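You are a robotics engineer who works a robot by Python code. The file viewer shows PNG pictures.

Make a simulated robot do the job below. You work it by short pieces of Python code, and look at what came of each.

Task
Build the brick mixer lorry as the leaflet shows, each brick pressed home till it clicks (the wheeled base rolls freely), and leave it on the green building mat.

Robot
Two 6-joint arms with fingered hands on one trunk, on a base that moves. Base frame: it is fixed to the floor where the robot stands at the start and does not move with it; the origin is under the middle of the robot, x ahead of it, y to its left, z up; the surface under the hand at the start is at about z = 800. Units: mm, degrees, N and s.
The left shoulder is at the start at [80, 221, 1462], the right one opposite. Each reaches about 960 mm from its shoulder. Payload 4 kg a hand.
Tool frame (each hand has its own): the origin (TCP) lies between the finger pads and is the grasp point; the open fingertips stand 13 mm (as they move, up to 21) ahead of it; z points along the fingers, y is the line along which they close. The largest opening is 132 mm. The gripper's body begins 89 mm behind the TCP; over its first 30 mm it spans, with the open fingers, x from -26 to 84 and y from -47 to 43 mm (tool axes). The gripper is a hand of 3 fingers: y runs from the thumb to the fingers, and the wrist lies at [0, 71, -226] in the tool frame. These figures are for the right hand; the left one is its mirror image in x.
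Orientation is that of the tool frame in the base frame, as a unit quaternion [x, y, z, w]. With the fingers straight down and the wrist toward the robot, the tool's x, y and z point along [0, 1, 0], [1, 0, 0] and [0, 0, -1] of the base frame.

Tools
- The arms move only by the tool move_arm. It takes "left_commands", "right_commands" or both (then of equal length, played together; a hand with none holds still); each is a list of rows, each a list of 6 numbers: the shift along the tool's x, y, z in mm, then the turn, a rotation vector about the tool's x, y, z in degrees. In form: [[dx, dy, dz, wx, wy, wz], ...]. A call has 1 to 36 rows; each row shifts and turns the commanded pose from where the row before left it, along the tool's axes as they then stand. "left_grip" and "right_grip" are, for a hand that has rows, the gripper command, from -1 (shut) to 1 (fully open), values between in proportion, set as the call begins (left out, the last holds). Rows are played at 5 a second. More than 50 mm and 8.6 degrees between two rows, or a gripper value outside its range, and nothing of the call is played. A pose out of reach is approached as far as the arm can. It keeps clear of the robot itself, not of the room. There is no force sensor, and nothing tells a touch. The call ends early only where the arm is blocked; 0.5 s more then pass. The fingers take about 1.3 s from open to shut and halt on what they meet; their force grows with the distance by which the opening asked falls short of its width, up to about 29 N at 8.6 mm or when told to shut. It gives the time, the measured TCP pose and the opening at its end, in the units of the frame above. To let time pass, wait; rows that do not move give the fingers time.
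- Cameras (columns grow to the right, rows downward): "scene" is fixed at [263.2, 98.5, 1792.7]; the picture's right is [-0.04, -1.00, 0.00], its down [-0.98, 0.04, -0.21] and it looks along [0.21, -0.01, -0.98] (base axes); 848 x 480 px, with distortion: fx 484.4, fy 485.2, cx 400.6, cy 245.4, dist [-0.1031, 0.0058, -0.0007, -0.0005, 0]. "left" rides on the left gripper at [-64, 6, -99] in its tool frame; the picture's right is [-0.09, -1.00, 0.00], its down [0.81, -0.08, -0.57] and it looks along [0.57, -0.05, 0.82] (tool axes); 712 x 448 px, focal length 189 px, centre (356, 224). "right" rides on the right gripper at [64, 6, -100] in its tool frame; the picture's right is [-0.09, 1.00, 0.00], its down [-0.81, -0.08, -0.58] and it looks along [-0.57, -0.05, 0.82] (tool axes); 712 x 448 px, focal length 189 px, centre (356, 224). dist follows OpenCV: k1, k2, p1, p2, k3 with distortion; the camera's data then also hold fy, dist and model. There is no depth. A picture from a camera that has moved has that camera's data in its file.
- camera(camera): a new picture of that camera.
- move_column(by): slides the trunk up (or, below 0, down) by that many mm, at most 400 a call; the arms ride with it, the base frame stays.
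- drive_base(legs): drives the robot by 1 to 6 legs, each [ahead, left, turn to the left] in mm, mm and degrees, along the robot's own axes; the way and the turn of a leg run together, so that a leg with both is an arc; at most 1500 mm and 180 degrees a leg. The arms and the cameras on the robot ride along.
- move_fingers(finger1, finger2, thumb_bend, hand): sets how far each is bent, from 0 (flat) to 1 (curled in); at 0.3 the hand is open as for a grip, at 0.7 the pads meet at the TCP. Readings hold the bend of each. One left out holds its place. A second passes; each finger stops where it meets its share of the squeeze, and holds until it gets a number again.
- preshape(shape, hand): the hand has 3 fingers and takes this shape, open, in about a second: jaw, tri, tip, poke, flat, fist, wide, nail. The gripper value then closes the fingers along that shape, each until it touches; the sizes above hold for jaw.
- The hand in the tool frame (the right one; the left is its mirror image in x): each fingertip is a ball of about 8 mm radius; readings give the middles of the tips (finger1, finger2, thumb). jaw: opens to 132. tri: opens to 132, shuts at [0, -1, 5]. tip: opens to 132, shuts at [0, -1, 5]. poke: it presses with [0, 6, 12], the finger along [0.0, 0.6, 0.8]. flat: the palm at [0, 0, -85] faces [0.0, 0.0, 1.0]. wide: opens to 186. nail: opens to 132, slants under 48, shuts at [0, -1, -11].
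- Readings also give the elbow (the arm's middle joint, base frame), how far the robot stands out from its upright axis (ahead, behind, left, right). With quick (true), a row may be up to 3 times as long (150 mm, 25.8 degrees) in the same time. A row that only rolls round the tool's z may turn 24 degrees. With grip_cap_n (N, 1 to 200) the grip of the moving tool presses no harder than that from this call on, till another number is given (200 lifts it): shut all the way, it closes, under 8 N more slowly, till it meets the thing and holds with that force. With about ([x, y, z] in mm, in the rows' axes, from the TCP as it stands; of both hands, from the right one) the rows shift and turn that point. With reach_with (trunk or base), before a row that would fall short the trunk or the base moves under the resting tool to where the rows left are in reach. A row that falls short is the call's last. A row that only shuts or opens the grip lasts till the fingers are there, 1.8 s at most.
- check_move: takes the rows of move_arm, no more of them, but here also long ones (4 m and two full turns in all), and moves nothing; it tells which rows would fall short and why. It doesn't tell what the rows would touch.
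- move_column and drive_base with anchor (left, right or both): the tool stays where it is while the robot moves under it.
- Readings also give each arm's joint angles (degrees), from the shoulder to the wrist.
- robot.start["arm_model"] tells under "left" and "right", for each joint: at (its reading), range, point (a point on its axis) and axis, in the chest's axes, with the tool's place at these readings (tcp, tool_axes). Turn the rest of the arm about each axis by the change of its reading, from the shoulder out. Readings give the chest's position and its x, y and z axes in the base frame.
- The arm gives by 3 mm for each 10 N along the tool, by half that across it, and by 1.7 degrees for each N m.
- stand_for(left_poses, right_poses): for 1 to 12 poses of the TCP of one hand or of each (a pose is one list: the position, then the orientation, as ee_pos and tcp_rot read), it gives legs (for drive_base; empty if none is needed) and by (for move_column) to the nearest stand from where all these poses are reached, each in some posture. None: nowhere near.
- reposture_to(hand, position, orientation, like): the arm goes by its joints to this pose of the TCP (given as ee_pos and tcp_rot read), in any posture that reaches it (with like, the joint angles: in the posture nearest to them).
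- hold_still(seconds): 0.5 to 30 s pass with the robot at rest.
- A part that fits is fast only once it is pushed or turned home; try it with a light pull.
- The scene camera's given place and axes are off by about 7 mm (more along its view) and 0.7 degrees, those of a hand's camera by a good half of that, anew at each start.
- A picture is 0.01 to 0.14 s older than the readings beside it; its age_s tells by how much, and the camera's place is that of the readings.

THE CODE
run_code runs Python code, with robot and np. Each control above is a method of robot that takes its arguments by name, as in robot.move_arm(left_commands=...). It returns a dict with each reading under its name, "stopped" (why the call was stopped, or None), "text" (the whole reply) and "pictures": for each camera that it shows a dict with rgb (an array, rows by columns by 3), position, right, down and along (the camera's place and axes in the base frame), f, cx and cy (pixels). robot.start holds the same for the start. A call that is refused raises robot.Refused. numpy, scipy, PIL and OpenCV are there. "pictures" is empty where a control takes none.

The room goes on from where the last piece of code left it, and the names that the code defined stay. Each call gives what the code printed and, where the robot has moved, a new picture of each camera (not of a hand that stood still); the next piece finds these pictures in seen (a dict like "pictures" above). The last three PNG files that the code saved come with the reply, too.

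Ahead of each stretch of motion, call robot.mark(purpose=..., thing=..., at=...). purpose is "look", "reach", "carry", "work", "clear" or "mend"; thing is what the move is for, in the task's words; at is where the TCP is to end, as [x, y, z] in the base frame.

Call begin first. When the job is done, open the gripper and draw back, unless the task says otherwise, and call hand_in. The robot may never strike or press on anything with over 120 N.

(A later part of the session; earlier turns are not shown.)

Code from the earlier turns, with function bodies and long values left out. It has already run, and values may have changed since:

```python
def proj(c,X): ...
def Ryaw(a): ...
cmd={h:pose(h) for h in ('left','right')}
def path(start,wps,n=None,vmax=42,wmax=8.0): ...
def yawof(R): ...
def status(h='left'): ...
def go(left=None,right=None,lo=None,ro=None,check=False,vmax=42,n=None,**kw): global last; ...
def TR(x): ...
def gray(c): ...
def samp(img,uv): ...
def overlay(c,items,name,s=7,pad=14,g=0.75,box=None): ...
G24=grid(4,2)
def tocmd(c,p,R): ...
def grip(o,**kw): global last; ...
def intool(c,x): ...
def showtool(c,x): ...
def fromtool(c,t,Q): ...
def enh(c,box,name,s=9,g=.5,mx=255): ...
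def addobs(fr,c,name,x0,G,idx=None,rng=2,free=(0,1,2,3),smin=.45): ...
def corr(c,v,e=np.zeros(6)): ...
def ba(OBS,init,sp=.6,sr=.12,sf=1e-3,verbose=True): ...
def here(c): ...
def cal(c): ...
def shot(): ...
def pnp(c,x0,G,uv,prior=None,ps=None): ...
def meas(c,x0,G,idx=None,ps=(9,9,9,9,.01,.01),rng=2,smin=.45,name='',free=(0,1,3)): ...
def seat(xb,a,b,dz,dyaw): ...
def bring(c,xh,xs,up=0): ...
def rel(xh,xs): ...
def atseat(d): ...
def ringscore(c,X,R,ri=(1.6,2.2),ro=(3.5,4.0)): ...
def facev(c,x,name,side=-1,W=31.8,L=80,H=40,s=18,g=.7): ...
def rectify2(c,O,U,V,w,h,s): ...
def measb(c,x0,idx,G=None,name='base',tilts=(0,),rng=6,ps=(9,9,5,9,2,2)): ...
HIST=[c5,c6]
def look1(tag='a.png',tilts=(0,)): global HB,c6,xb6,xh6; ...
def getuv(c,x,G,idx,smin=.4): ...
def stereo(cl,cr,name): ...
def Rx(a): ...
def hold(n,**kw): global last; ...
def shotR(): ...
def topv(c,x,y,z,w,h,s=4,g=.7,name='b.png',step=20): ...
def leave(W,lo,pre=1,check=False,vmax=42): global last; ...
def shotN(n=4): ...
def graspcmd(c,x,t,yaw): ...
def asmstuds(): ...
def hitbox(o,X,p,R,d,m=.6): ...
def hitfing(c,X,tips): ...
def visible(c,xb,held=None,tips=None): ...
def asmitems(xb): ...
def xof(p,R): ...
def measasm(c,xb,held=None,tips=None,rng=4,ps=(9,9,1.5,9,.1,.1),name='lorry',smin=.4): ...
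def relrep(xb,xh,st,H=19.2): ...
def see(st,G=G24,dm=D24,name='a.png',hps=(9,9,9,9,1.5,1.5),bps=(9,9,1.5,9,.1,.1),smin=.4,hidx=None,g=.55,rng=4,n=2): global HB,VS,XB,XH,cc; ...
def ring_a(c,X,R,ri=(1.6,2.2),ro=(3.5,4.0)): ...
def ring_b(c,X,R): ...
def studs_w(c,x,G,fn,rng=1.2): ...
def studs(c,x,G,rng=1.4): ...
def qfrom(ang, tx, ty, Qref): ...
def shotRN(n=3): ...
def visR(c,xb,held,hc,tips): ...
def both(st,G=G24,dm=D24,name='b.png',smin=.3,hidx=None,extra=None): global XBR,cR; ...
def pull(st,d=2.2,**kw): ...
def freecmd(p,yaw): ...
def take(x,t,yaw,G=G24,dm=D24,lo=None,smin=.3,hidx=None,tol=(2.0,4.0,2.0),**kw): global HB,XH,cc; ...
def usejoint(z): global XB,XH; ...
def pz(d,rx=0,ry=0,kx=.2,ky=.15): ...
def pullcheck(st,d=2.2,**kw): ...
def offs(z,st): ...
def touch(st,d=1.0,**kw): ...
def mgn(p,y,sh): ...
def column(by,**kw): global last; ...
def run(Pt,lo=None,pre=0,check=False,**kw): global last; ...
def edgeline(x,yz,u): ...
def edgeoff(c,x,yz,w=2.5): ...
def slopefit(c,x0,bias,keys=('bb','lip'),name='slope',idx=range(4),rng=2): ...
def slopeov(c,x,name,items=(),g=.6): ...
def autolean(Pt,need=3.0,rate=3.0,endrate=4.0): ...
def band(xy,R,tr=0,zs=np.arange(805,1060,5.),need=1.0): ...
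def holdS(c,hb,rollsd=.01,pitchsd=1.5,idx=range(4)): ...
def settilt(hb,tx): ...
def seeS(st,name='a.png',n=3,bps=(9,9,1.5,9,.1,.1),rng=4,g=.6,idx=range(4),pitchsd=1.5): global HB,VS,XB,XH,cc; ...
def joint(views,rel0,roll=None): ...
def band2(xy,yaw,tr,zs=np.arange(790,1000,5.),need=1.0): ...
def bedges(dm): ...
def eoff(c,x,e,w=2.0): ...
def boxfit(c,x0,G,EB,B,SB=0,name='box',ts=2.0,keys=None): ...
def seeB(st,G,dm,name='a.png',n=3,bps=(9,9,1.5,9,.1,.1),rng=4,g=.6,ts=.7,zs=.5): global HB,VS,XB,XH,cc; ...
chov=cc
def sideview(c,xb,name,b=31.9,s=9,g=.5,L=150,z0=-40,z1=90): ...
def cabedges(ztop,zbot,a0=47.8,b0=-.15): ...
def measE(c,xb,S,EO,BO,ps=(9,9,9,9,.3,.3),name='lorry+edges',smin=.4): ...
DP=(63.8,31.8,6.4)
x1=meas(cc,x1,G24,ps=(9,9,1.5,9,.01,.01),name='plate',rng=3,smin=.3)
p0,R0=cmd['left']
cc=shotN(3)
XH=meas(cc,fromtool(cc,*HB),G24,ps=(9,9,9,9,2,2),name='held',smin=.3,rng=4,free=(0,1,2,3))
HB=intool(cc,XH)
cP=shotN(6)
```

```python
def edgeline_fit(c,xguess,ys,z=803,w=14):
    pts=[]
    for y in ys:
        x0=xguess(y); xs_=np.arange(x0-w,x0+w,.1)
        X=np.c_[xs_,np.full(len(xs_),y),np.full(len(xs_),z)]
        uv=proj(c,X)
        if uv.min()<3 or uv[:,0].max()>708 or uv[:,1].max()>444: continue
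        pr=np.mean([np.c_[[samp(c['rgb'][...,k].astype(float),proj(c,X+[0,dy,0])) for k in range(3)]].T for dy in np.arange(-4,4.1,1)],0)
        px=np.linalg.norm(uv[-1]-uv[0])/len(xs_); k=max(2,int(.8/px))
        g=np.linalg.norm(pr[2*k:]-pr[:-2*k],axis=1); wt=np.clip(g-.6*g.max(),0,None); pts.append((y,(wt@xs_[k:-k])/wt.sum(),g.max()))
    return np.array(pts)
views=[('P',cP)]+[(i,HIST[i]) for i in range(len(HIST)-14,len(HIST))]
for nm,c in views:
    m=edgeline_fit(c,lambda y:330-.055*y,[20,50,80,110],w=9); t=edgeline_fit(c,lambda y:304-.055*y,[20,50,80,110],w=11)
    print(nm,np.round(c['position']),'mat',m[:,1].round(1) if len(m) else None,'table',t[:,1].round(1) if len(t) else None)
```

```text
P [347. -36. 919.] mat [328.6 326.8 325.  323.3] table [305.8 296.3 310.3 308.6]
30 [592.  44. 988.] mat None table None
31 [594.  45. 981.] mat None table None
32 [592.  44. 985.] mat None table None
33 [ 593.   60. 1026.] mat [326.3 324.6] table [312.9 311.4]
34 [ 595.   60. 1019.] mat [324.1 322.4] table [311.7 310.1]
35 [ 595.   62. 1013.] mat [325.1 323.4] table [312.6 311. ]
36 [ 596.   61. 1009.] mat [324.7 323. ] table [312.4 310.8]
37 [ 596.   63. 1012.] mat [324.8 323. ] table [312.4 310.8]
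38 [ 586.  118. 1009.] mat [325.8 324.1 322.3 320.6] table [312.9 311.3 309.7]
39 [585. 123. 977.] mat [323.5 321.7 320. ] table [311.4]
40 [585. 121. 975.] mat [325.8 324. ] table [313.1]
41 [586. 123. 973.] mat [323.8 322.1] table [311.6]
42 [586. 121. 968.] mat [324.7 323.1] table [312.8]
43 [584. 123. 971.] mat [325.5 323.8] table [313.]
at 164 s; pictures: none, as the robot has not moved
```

```python
xpl=XH.copy(); xpl[4:]=0
print(band2([401,-4.5],-160,0),band2([602,-2],-85.3,0))
robot.mark(purpose='mend',thing='orange plate',at=[401,-5,812])
p0,R0=cmd['left']
W=[(p0+[0,0,10],R0),(p0+[-1,1,20],Ryaw(-115)),freecmd([401,-4.5,843],xpl[3]-90)]
Pt=path(cmd['left'],W)
if run(Pt,lo=56):
    last=robot.preshape(shape='nail',hand='left'); status()
    grip(42)
    cc=shotN(3); x1=meas(cc,np.r_[xpl[:2],815.3,xpl[3]],G24,ps=(9,9,1.5,9,.01,.01),name='plate',rng=5,smin=.3); showtool(cc,x1)
    overlay(cc,[(x1,G24,DP)],'a.png',s=8,pad=50); print(last['text'])
```

```text
(790, 995) (925, 995)
left t 167.4 pos [399.5  -2.1 840.7] yaw -161.0 err [-3.8  2.4 -1.6] [ 0.28 -0.2  -0.39] open 55.1 tips [[-12.3, 36.0, 5.2], [12.7, 36.3, 4.4], [0.3, -37.0, 4.1]] stopped None chest [2.7, -0.6, 1543.4]
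left t 168.3 pos [400.8  -3.5 840.8] yaw -161.0 err [-2.5  1.  -1.5] [ 0.28 -0.2  -0.39] open 130.7 tips [[-12.0, 71.8, 4.4], [12.0, 72.2, 4.5], [-0.6, -74.0, 4.7]] stopped None chest [4.3, -1.9, 1543.0]
left t 170.1 pos [400.8  -3.4 840.7] yaw -161.0 err [-2.5  1.1 -1.6] [ 0.28 -0.2  -0.39] open 42.1 tips [[-11.6, 30.0, -11.3], [12.1, 29.3, -11.2], [0.4, -30.3, -12.0]] stopped None chest [4.3, -1.9, 1543.0]
frames differ 0.83 [0. 0. 0.]
plate [401.33  -2.28 815.54 -72.01  -0.    -0.  ] sd [0.07 0.12 0.26 0.12 0.01 0.01] n 8 score 0.94 rms 0.06
  in tool [-0.81 -1.01 26.37] axis angle 89.14 normal tilt x,y -0.03 -0.30
time: 170.1
left_ee_pos: [400.8, -3.4, 840.7]
left_tcp_rot: [0.814, -0.581, 0.0, -0.003]
left_opening: 42.1
left_shape: nail
left_bend: [0.61, 0.61, 0.48]
left_fingertips: [[-11.6, 30.0, -11.3], [12.1, 29.3, -11.2], [0.4, -30.3, -12.0]]
left_joint angles: [-44.7, -2.3, 0.0, 81.9, -39.8, -65.1, -103.9]
left_elbow: [94.0, 205.0, 1166.1]
right_ee_pos: [586.4, -271.4, 1058.4]
right_tcp_rot: [1.0, 0.001, 0.002, -0.003]
right_opening: 49.6
right_shape: jaw
right_bend: [0.55, 0.55, 0.55]
right_fingertips: [[11.4, 33.4, 4.9], [-11.2, 32.3, 4.5], [-0.4, -34.2, 3.7]]
right_joint angles: [13.6, 22.9, 0.0, 85.8, 43.0, -112.7, 92.0]
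right_elbow: [255.2, -263.0, 1213.5]
left joints allow a turn about the tool's z of: [50.0, -300.0]
trunk travel left (down, up): [-796.0, 44.0]
robot x, y, heading: [2.0, 2.6, -0.1]
stands out: [674.0, 290.0, 321.0, 402.0]
chest position: [4.3, -1.9, 1543.0]
chest axes: [[1.0, 0.0, -0.0022], [0.0, 1.0, 0.0007], [0.0022, -0.0007, 1.0]]
at 170 s; pictures: scene, left, a.png
```

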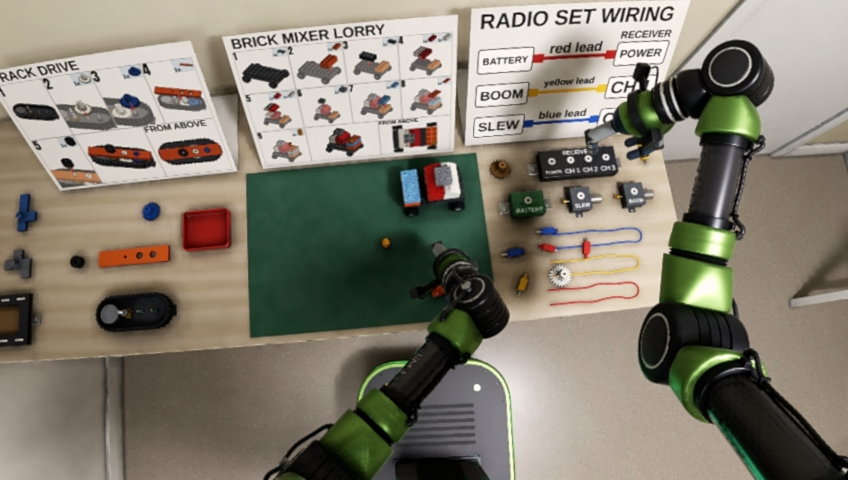

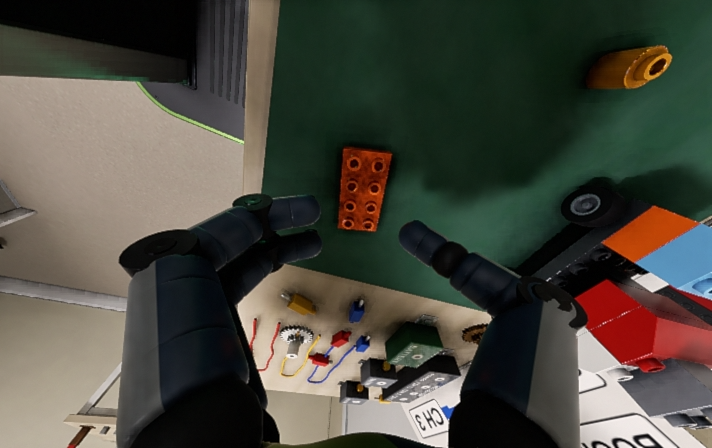

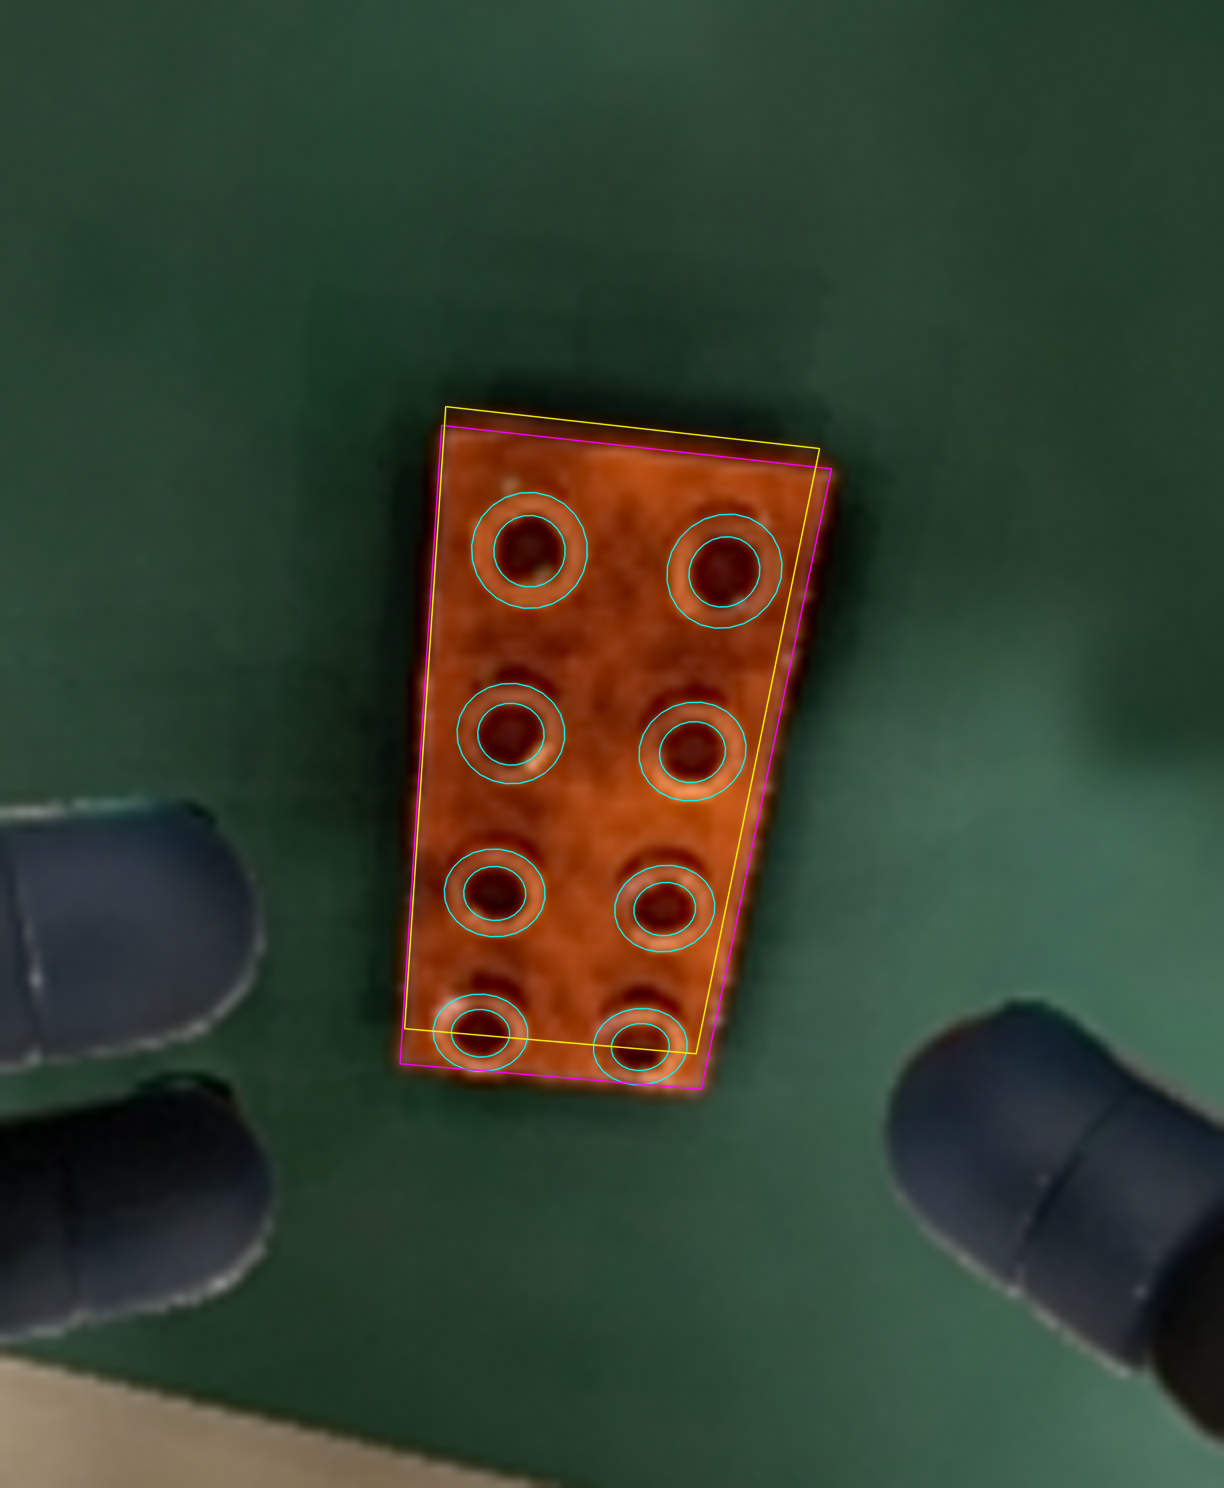

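```python
R=Ryaw(x1[3]-90); t=np.array([0,0.6,-15.6])
g_=tocmd(cc,x1[:3]-R@t,R)
go([(g_[0]+[0,0,8],g_[1]),g_],vmax=10)
cc=shotN(3); x1=meas(cc,x1,G24,ps=(9,9,1.5,9,.01,.01),name='plate',rng=3,smin=.3); showtool(cc,x1)
overlay(cc,[(x1,G24,DP)],'a.png',s=8,pad=50)
```

```text
left t 171.5 pos [403.   -1.7 801.2] yaw -162.0 err [-1.69  1.46  0.86] [ 0.07  0.05 -0.51] open 42.0 tips [[-12.5, 28.5, -11.4], [12.1, 29.3, -11.2], [0.4, -30.3, -12.0]] stopped None chest [4.3, -1.9, 1543.1]
frames differ 2.5 [0. 0. 0.]
plate [400.84  -2.38 815.49 -72.13  -0.    -0.  ] sd [0.05 0.1  0.15 0.09 0.01 0.01] n 8 score 0.95 rms 0.06
  in tool [  0.03   0.97 -14.19] axis angle 89.97 normal tilt x,y 0.02 0.30
at 172 s; pictures: scene, left, a.png
```

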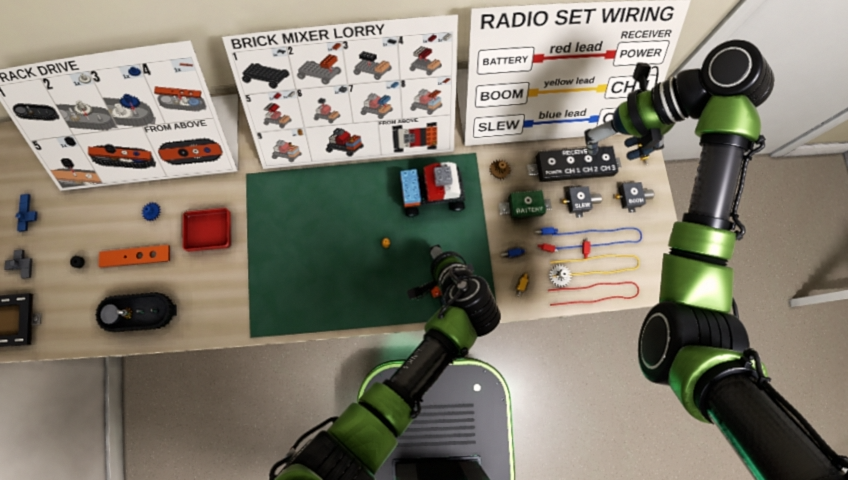

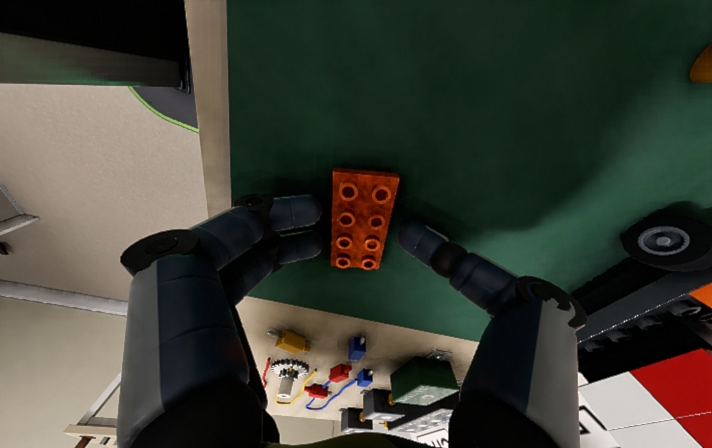

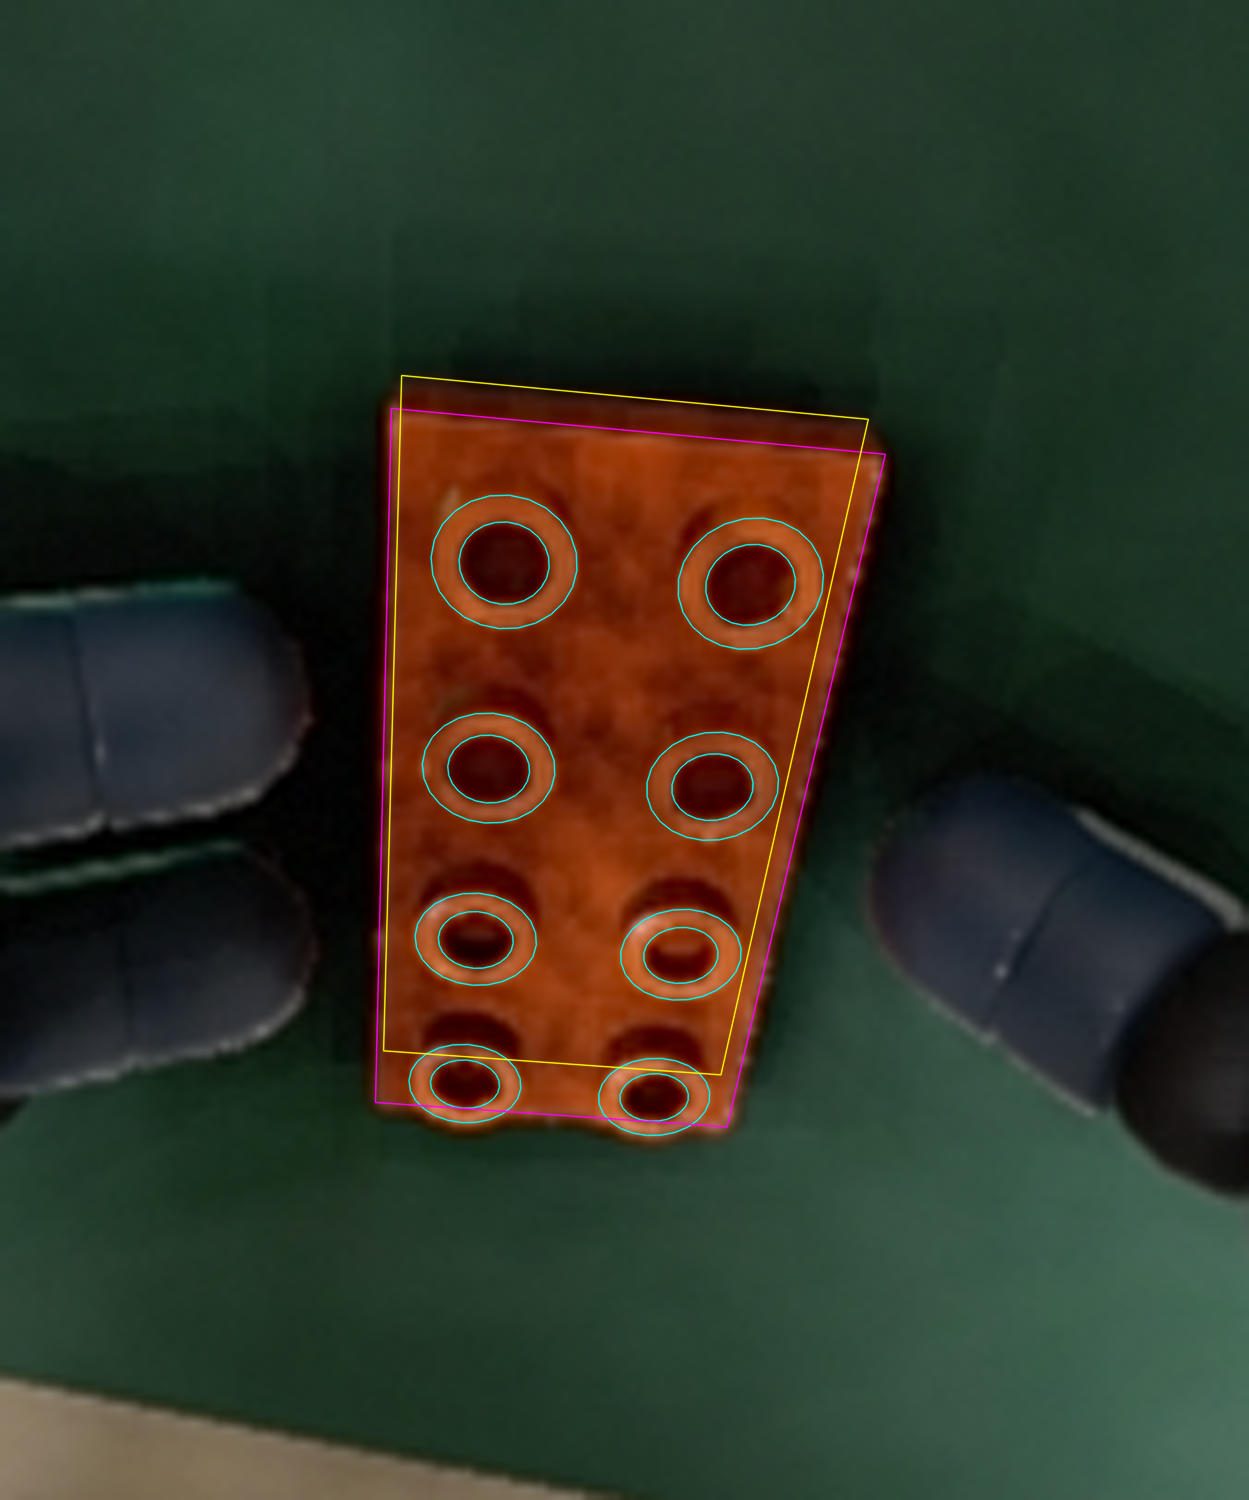

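```python
go([(cmd['left'][0]+[0,0,-0.9],cmd['left'][1])],n=1)
cc=shotN(2); x1=meas(cc,x1,G24,ps=(9,9,1.5,9,.01,.01),name='plate',rng=3,smin=.3); showtool(cc,x1)
grip(0,grip_cap_n=5)
cc=shotN(3); XH=meas(cc,x1,G24,ps=(9,9,5,9,5,5),name='gripped',smin=.3,rng=4); showtool(cc,XH); HB=intool(cc,XH)
overlay(cc,[(XH,G24,DP)],'a.png',s=8,pad=50)
```

```text
left t 172.1 pos [402.5  -2.6 801.1] yaw -162.0 err [-2.19  0.56  1.66] [ 0.25 -0.09 -0.51] open 42.0 tips [[-12.5, 28.5, -11.4], [12.1, 29.3, -11.2], [-0.4, -28.7, -12.0]] stopped None chest [4.0, -1.8, 1543.1]
frames differ 4.97 [0. 0. 0.]
plate [402.16  -2.94 814.91 -72.11  -0.    -0.  ] sd [0.05 0.1  0.15 0.09 0.01 0.01] n 8 score 0.95 rms 0.06
  in tool [ -0.06   1.3  -14.85] axis angle 89.95 normal tilt x,y -0.02 0.13
left t 173.5 pos [402.8  -2.9 800.9] yaw -162.0 err [-1.89  0.26  1.46] [ 0.16 -0.02 -0.51] open 26.5 tips [[-11.6, 20.2, -10.5], [12.1, 20.4, -11.4], [0.3, -22.0, -12.8]] stopped None chest [4.2, -1.9, 1543.0]
frames differ 2.54 [0. 0. 0.]
gripped [404.36  -2.06 814.96 -71.27  -0.17  -0.16] sd [0.09 0.16 0.25 0.1  0.37 0.27] n 8 score 0.97 rms 0.03
  in tool [ -0.55  -0.87 -15.09] axis angle 90.80 normal tilt x,y -0.17 0.04
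at 174 s; pictures: scene, left, a.png
```

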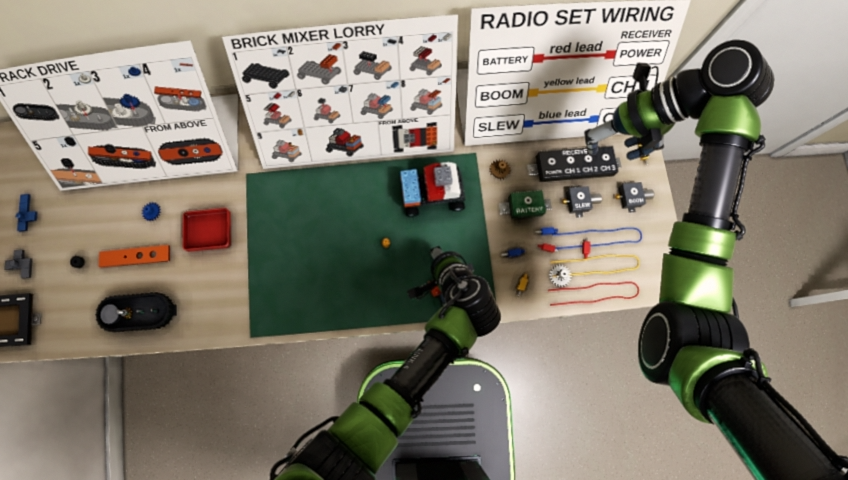

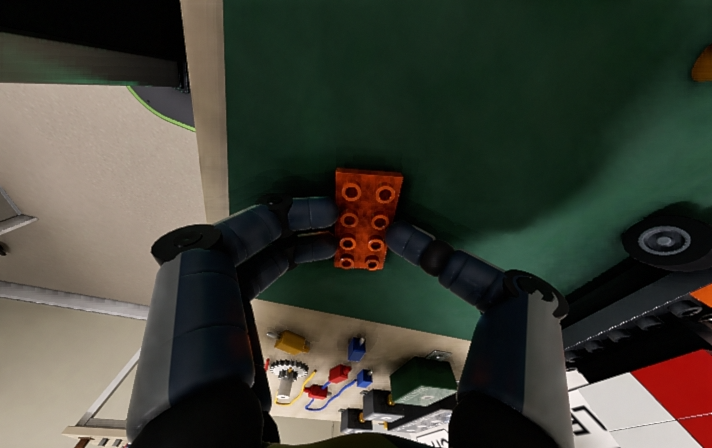

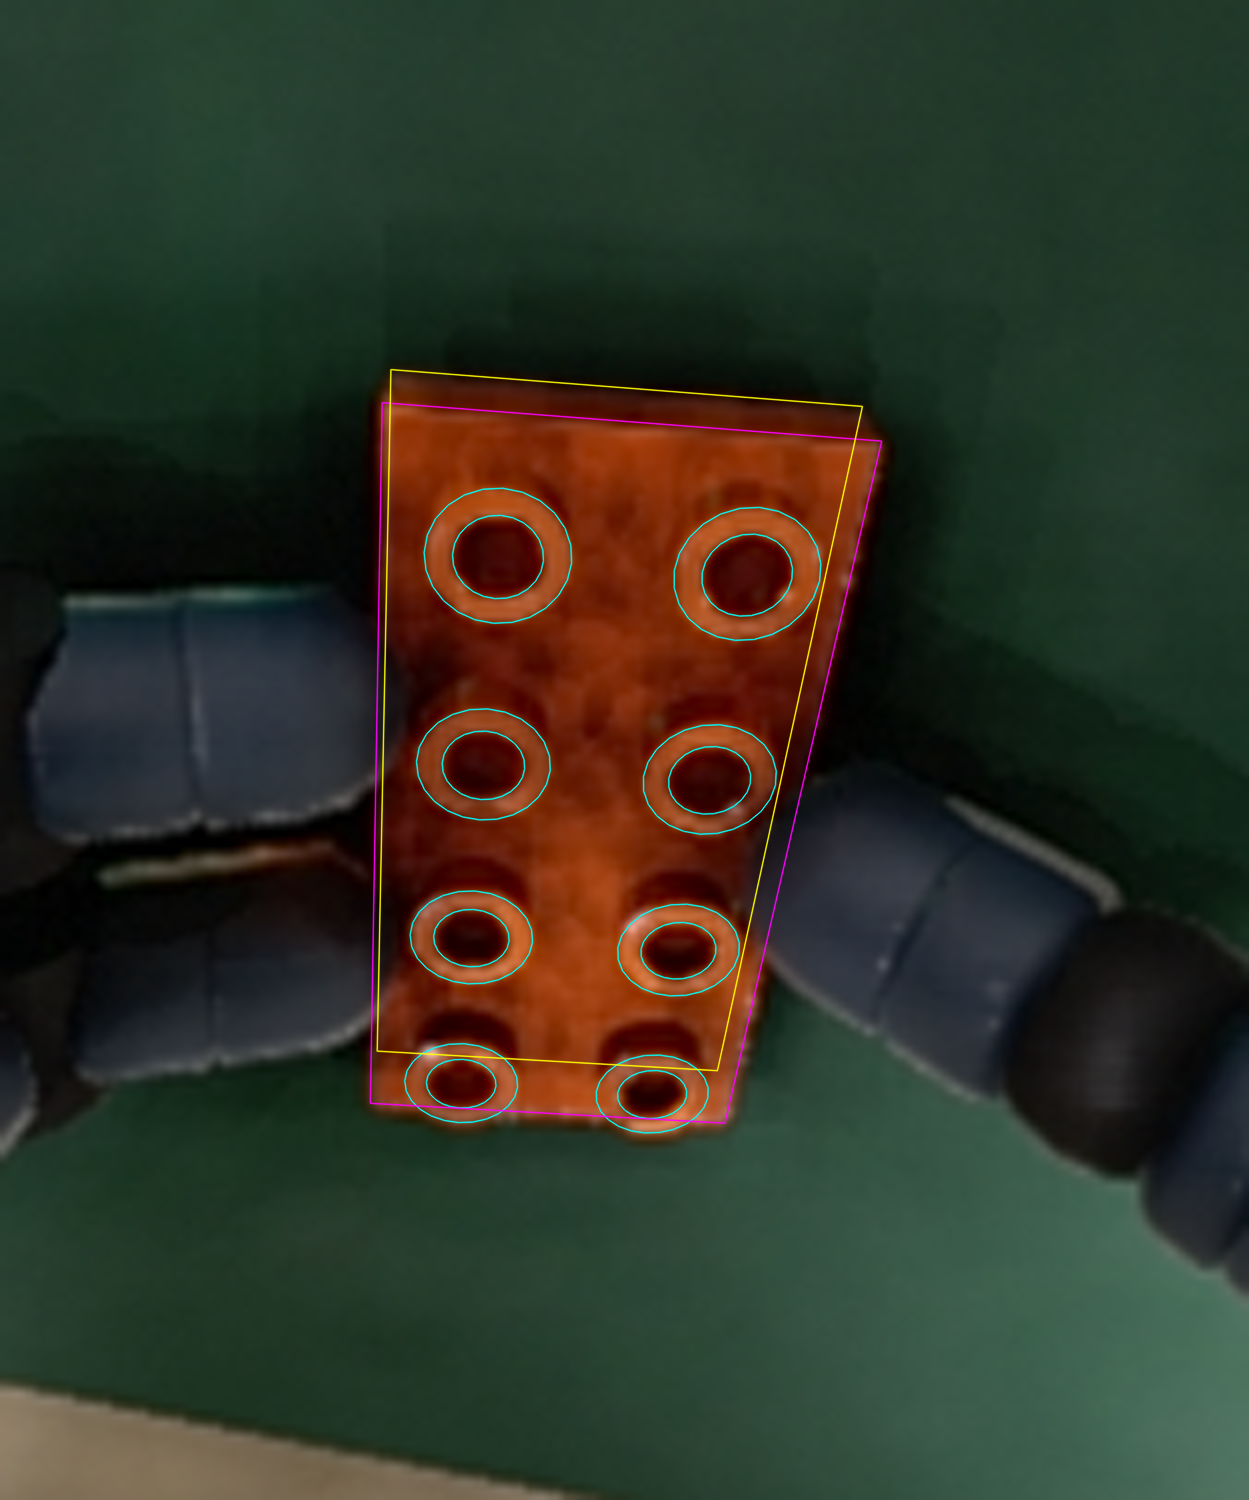

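```python
p0,R0=cmd['left']
go([(p0+[0,0,10],R0)],n=2)
cc=shotN(3); XH=meas(cc,fromtool(cc,*HB),G24,ps=(9,9,9,9,5,5),name='held',smin=.3,rng=4,free=(0,1,2,3)); showtool(cc,XH); HB=intool(cc,XH)
overlay(cc,[(XH,G24,DP)],'a.png',s=8,pad=50)
```

```text
left t 174.5 pos [401.6  -1.8 807.8] yaw -161.9 err [-3.09  1.36 -1.64] [ 0.36  0.26 -0.42] open 23.0 tips [[-11.7, 17.3, -10.8], [12.6, 18.0, -11.5], [-0.2, -20.5, -13.0]] stopped None chest [4.2, -1.8, 1543.0]
frames differ 9.93 [0. 0. 0.]
held [403.04  -3.06 820.04 -71.77  -2.37  -1.25] sd [0.15 0.34 0.53 0.15 0.49 0.56] n 8 score 0.89 rms 0.24
  in tool [  0.66  -2.17 -10.21] axis angle 90.28 normal tilt x,y -1.44 -1.90
at 174 s; pictures: scene, left, a.png
```

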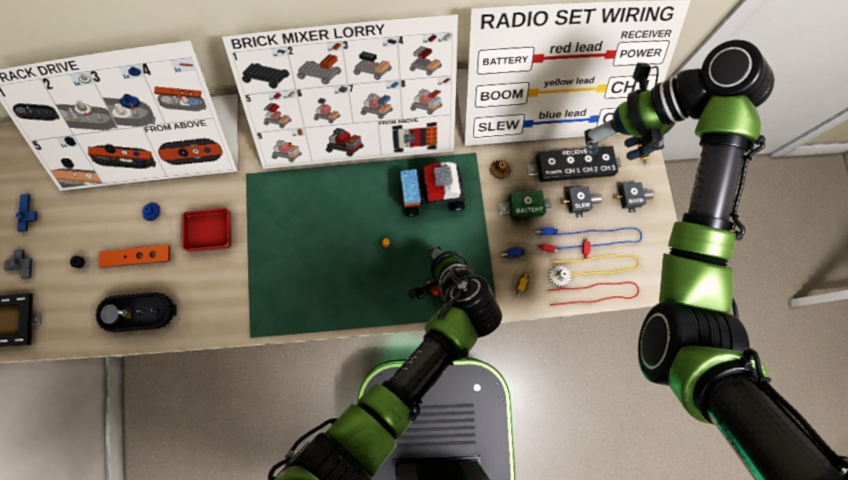

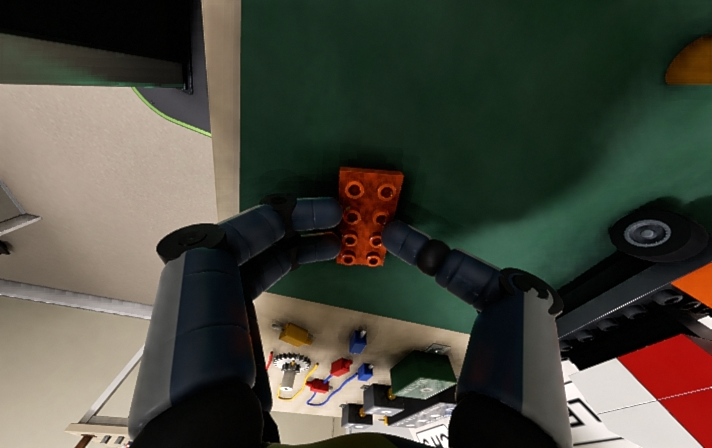

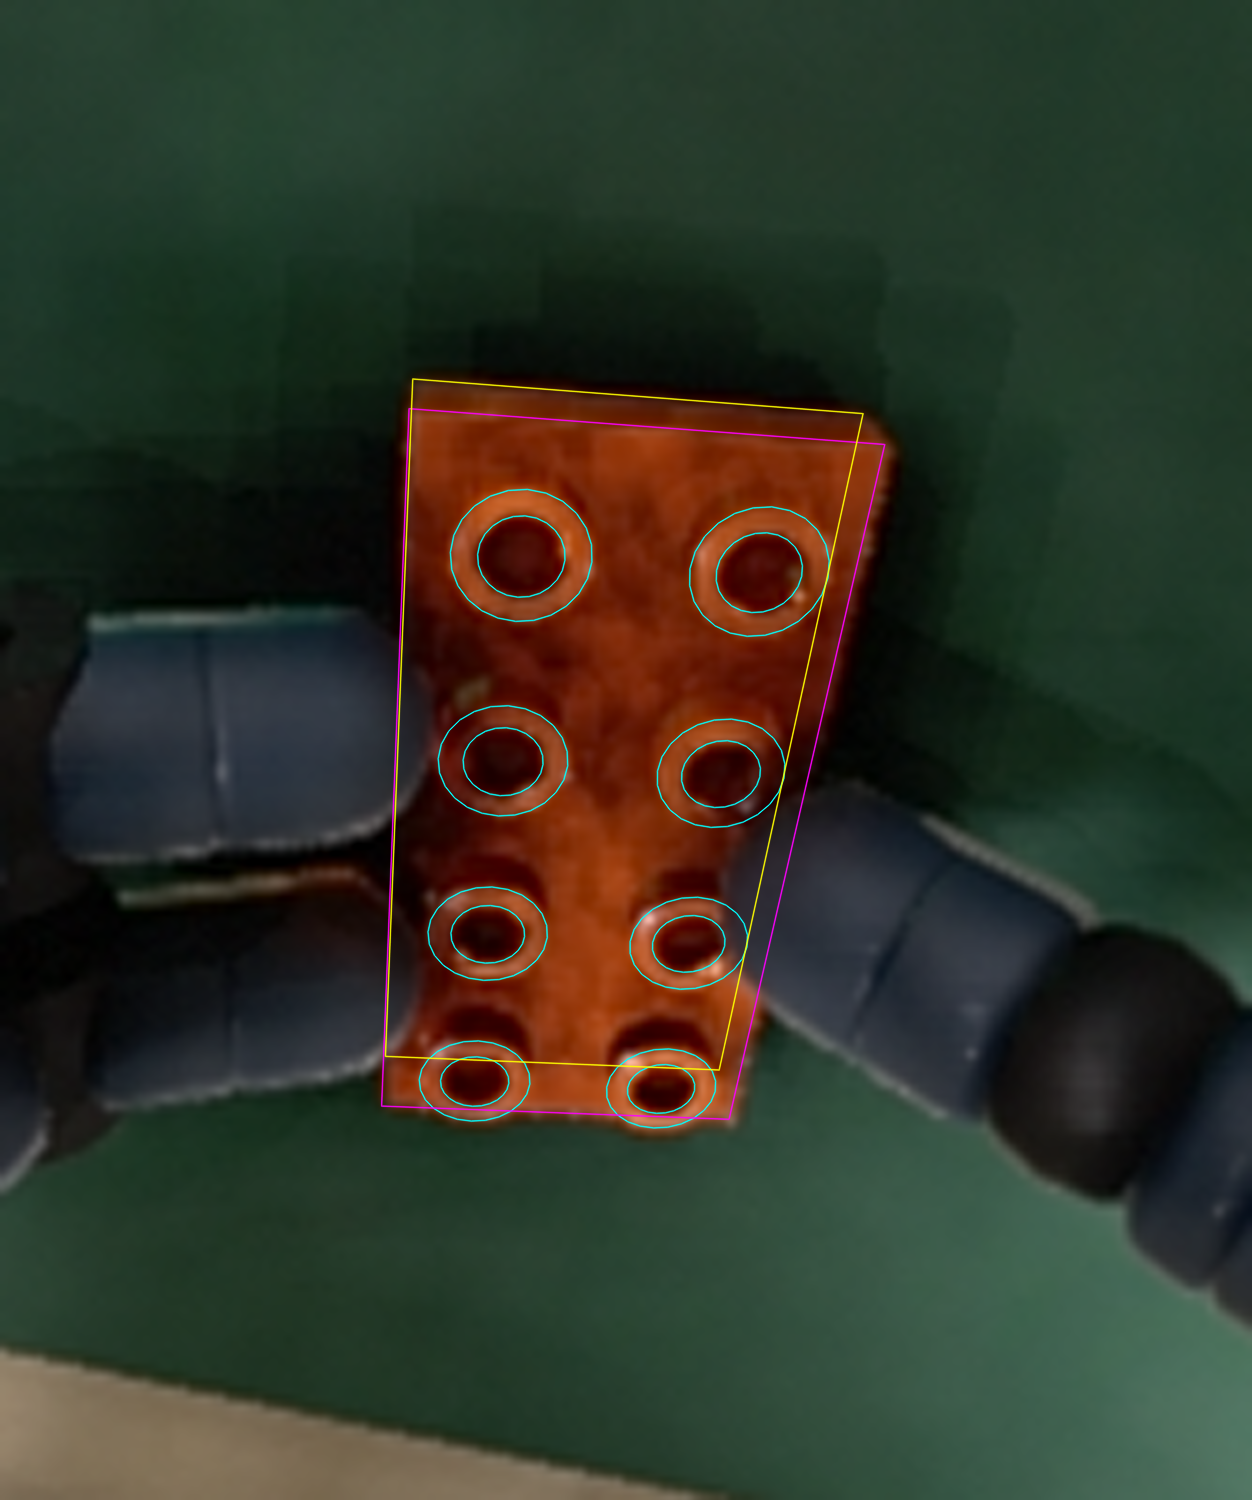

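```python
cc=shotN(5); x=XH.copy()
for it in range(3): x=meas(cc,x,G24,ps=(9,9,9,9,15,15),name='held',smin=.3,rng=1,free=(0,1,2,3,4,5))
XH=x; showtool(cc,XH); HB=intool(cc,XH)
p_,R_=TR(XH); print('corners z',[(p_+R_@np.array([a,b,-10.9]))[2].round(1) for a in (-32,32) for b in (-16,16)])
enh(cc,(270,150,450,290),'a.png',s=8,g=.5)
print(last['left_bend'],last['left_opening'],last['left_fingertips'])
```

```text
frames differ 1.21 [0. 0. 0.]
held [403.06  -3.08 819.99 -71.81  -2.44  -1.3 ] sd [0.15 0.34 0.53 0.15 0.49 0.56] n 8 score 0.91 rms 0.24
held [403.06  -3.08 819.99 -71.81  -2.44  -1.3 ] sd [0.15 0.34 0.53 0.15 0.49 0.56] n 8 score 0.91 rms 0.24
held [403.06  -3.08 819.99 -71.81  -2.44  -1.3 ] sd [0.15 0.34 0.53 0.15 0.49 0.56] n 8 score 0.91 rms 0.24
  in tool [  0.69  -2.19 -10.16] axis angle 90.24 normal tilt x,y -1.49 -1.97
corners z [np.float64(809.1), np.float64(807.7), np.float64(810.5), np.float64(809.1)]
[0.7, 0.7, 0.48] 23.0 [[-11.7, 17.3, -10.8], [12.6, 18.0, -11.5], [-0.2, -20.5, -13.0]]
at 174 s; pictures: a.png
```

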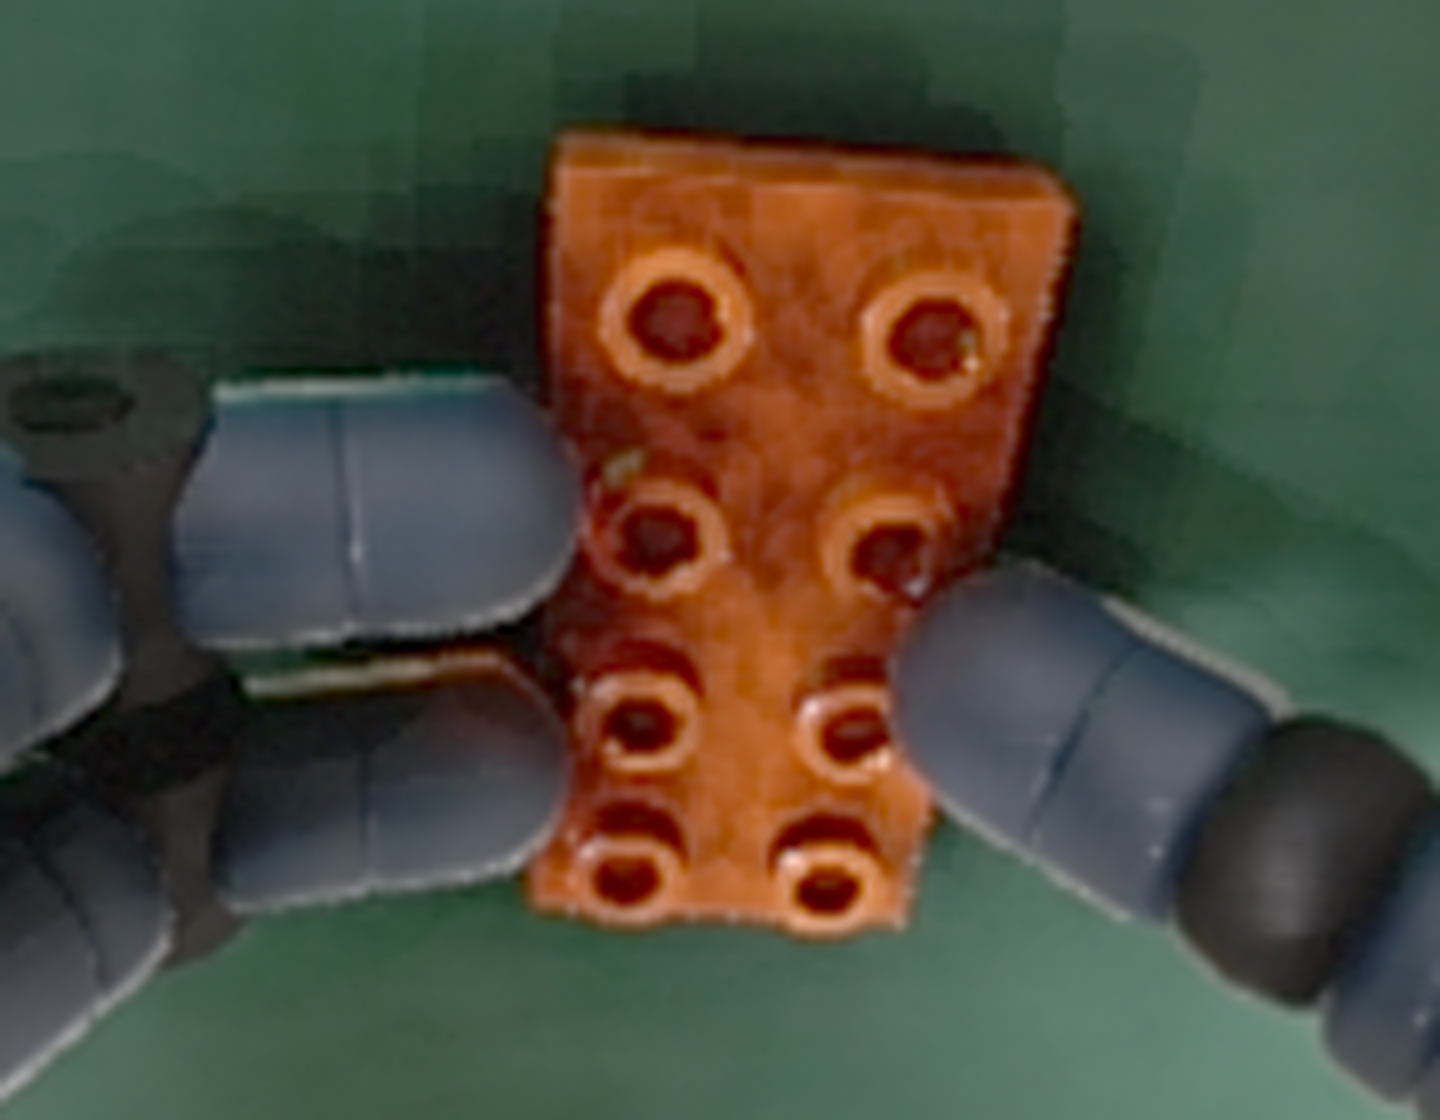

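```python
robot.mark(purpose='carry',thing='orange plate',at=[602,-2,918])
p0,R0=cmd['left']
go([(p0+[55,0,6],Ryaw(-169))],vmax=20)
cc=shotN(3); XH=meas(cc,fromtool(cc,*HB),G24,ps=(9,9,9,9,5,5),name='held',smin=.3,rng=3,free=(0,1,2,3)); showtool(cc,XH); HB=intool(cc,XH)
overlay(cc,[(XH,G24,DP)],'a.png',s=8,pad=50)
```

```text
left t 175.5 pos [458.1  -2.5 815.8] yaw -169.1 err [-1.59  0.66  0.36] [ 0.27 -0.22 -0.13] open 23.0 tips [[-11.7, 17.3, -10.8], [12.6, 18.0, -11.5], [-0.2, -20.5, -13.0]] stopped None chest [4.0, -1.6, 1543.9]
frames differ 8.18 [0. 0. 0.]
held [459.37  -3.43 824.78 -78.96  -1.34  -1.08] sd [0.1  0.28 0.41 0.13 0.44 0.41] n 8 score 0.93 rms 0.19
  in tool [  0.44  -2.15 -10.55] axis angle 90.22 normal tilt x,y -0.99 -1.45
at 176 s; pictures: scene, left, a.png
```

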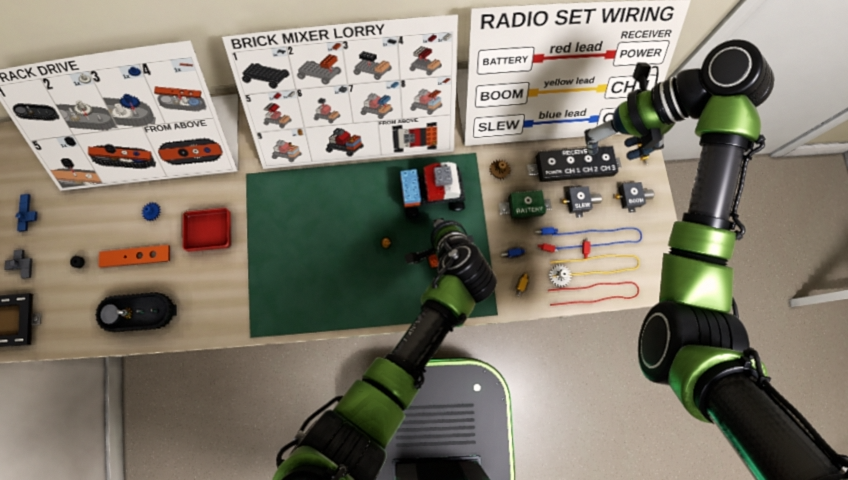

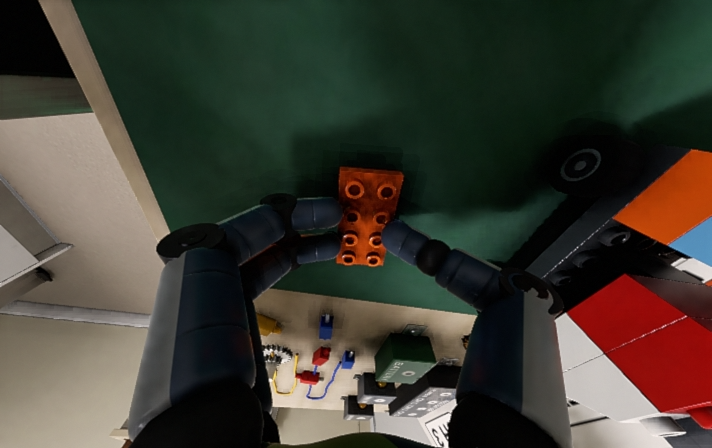

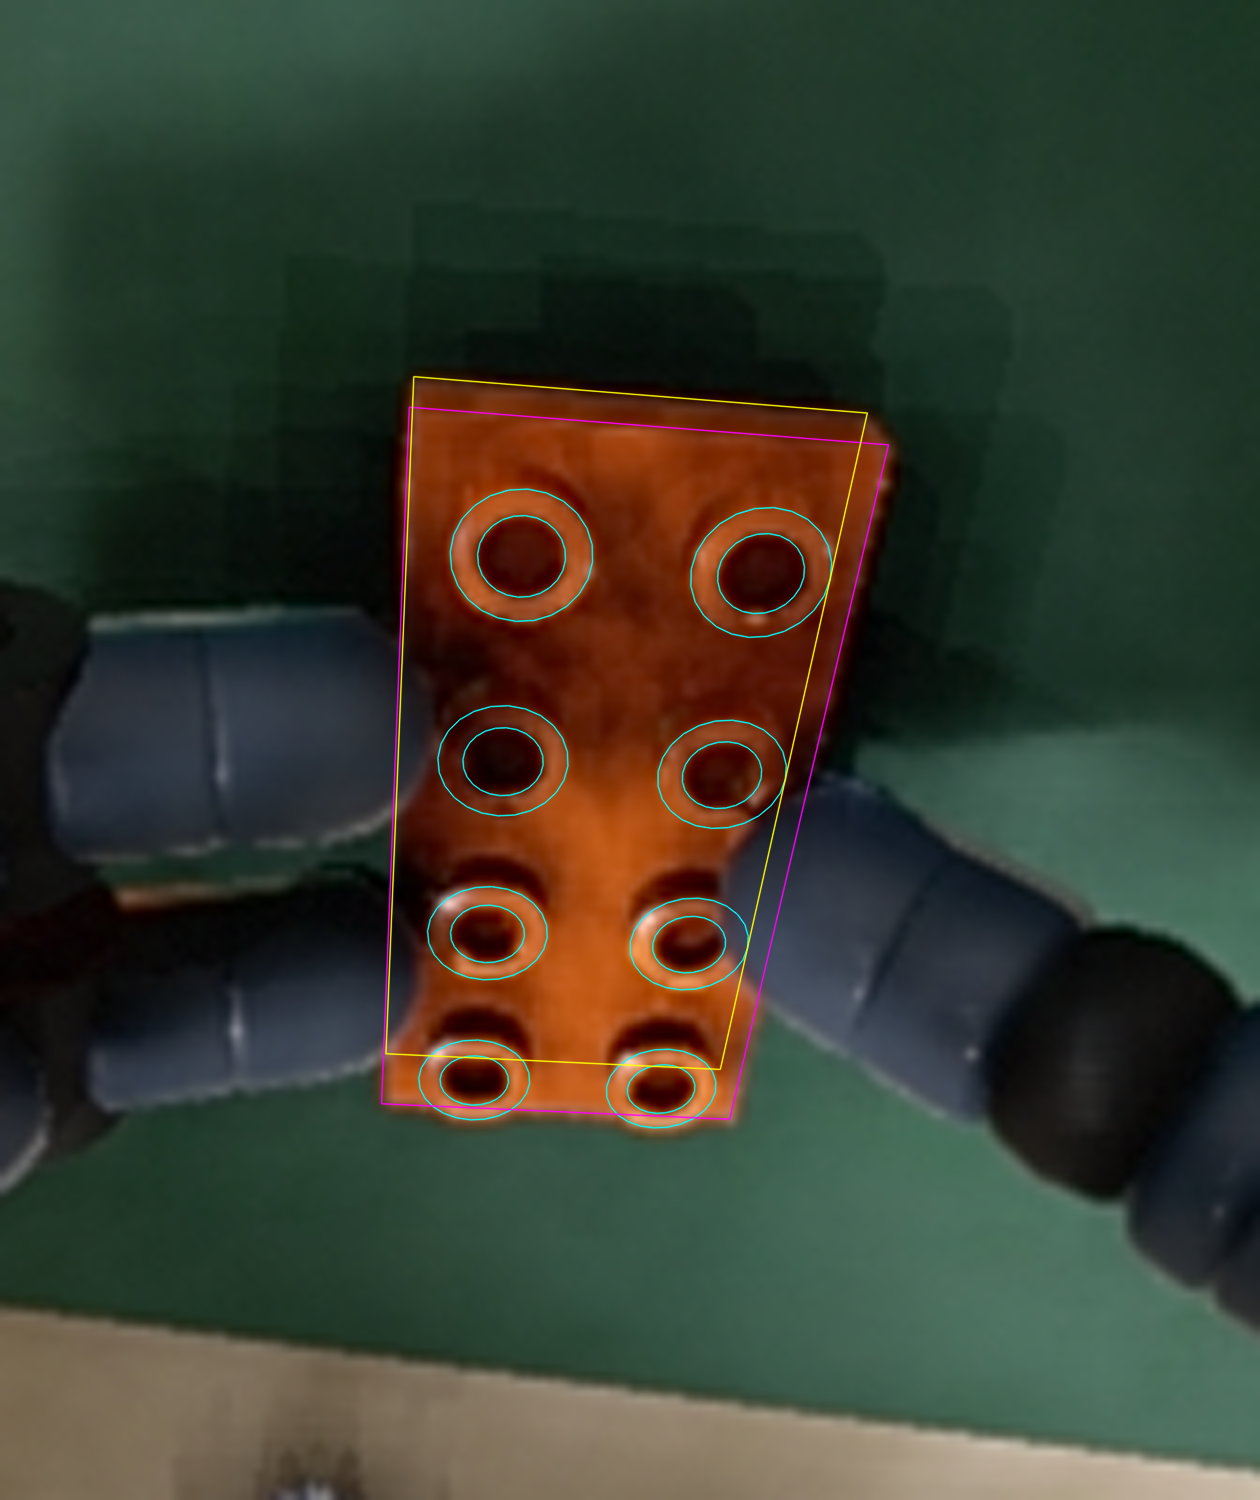

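```python
XB=np.array([600.3,15.0,841.3,95.0,0,0]); ST=(-16,0,83.2,-180)
HID=[i for i in range(8)]
p_,R_=TR(XH); print(np.round(proj(cc,p_+G24@R_.T)))
xs=seat(XB,*ST); SE=bring(cc,XH,xs); print(SE[0],yawof(SE[1]))
p0,R0=cmd['left']
W=[(np.array([474,-2,880.]),Ryaw(-171)),(np.array([520,-2,932.]),Ryaw(-173)),(SE[0]+[-25,0,24],SE[1]),(SE[0]+[0,0,16],SE[1])]
Pt=path(cmd['left'],W,vmax=32)
for p,R in Pt: print(p.round(0))
if run(Pt): see(ST,G24,DP,n=3,rng=5,hps=(9,9,9,9,2,2))
```

```text
[[355. 190.]
 [386. 193.]
 [352. 218.]
 [381. 219.]
 [350. 241.]
 [377. 242.]
 [348. 260.]
 [373. 261.]]
[602.25  -0.22 915.12] -175.05234788310563
[461.  -3. 833.]
[469.  -2. 865.]
[481.  -2. 894.]
[503.  -2. 922.]
[530.  -2. 934.]
[564.  -0. 939.]
[590.  -0. 937.]
[602.  -0. 931.]
left t 177.6 pos [598.6  -1.2 931.1] yaw -175.2 err [-3.65 -0.98 -0.02] [ 0.32  0.01 -0.17] open 23.0 tips [[-11.7, 17.3, -10.8], [12.6, 18.0, -11.5], [-0.2, -20.5, -13.0]] stopped None chest [4.2, -1.6, 1543.2]
frames differ 4.58 [0. 0. 0.]
held [600.86  -1.71 940.56 -85.18  -0.     0.21] sd [0.09 0.25 0.39 0.13 0.44 0.39] n 8 score 0.92 rms 0.19
  in tool [  0.62  -2.22 -10.39] axis angle 90.16 normal tilt x,y -0.98 -1.25
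lorry [600.32  15.06 840.96  95.18   0.08   0.04] sd [0.11 0.07 0.26 0.09 0.12 0.09] n 9 score 0.71 rms 0.18
  from seat (lorry axes): top [-0.82  1.11 16.39] bottom [-0.77  1.1  16.39] rot [-0.08 -0.25 -0.36]
at 178 s; pictures: scene, left, a.png
```

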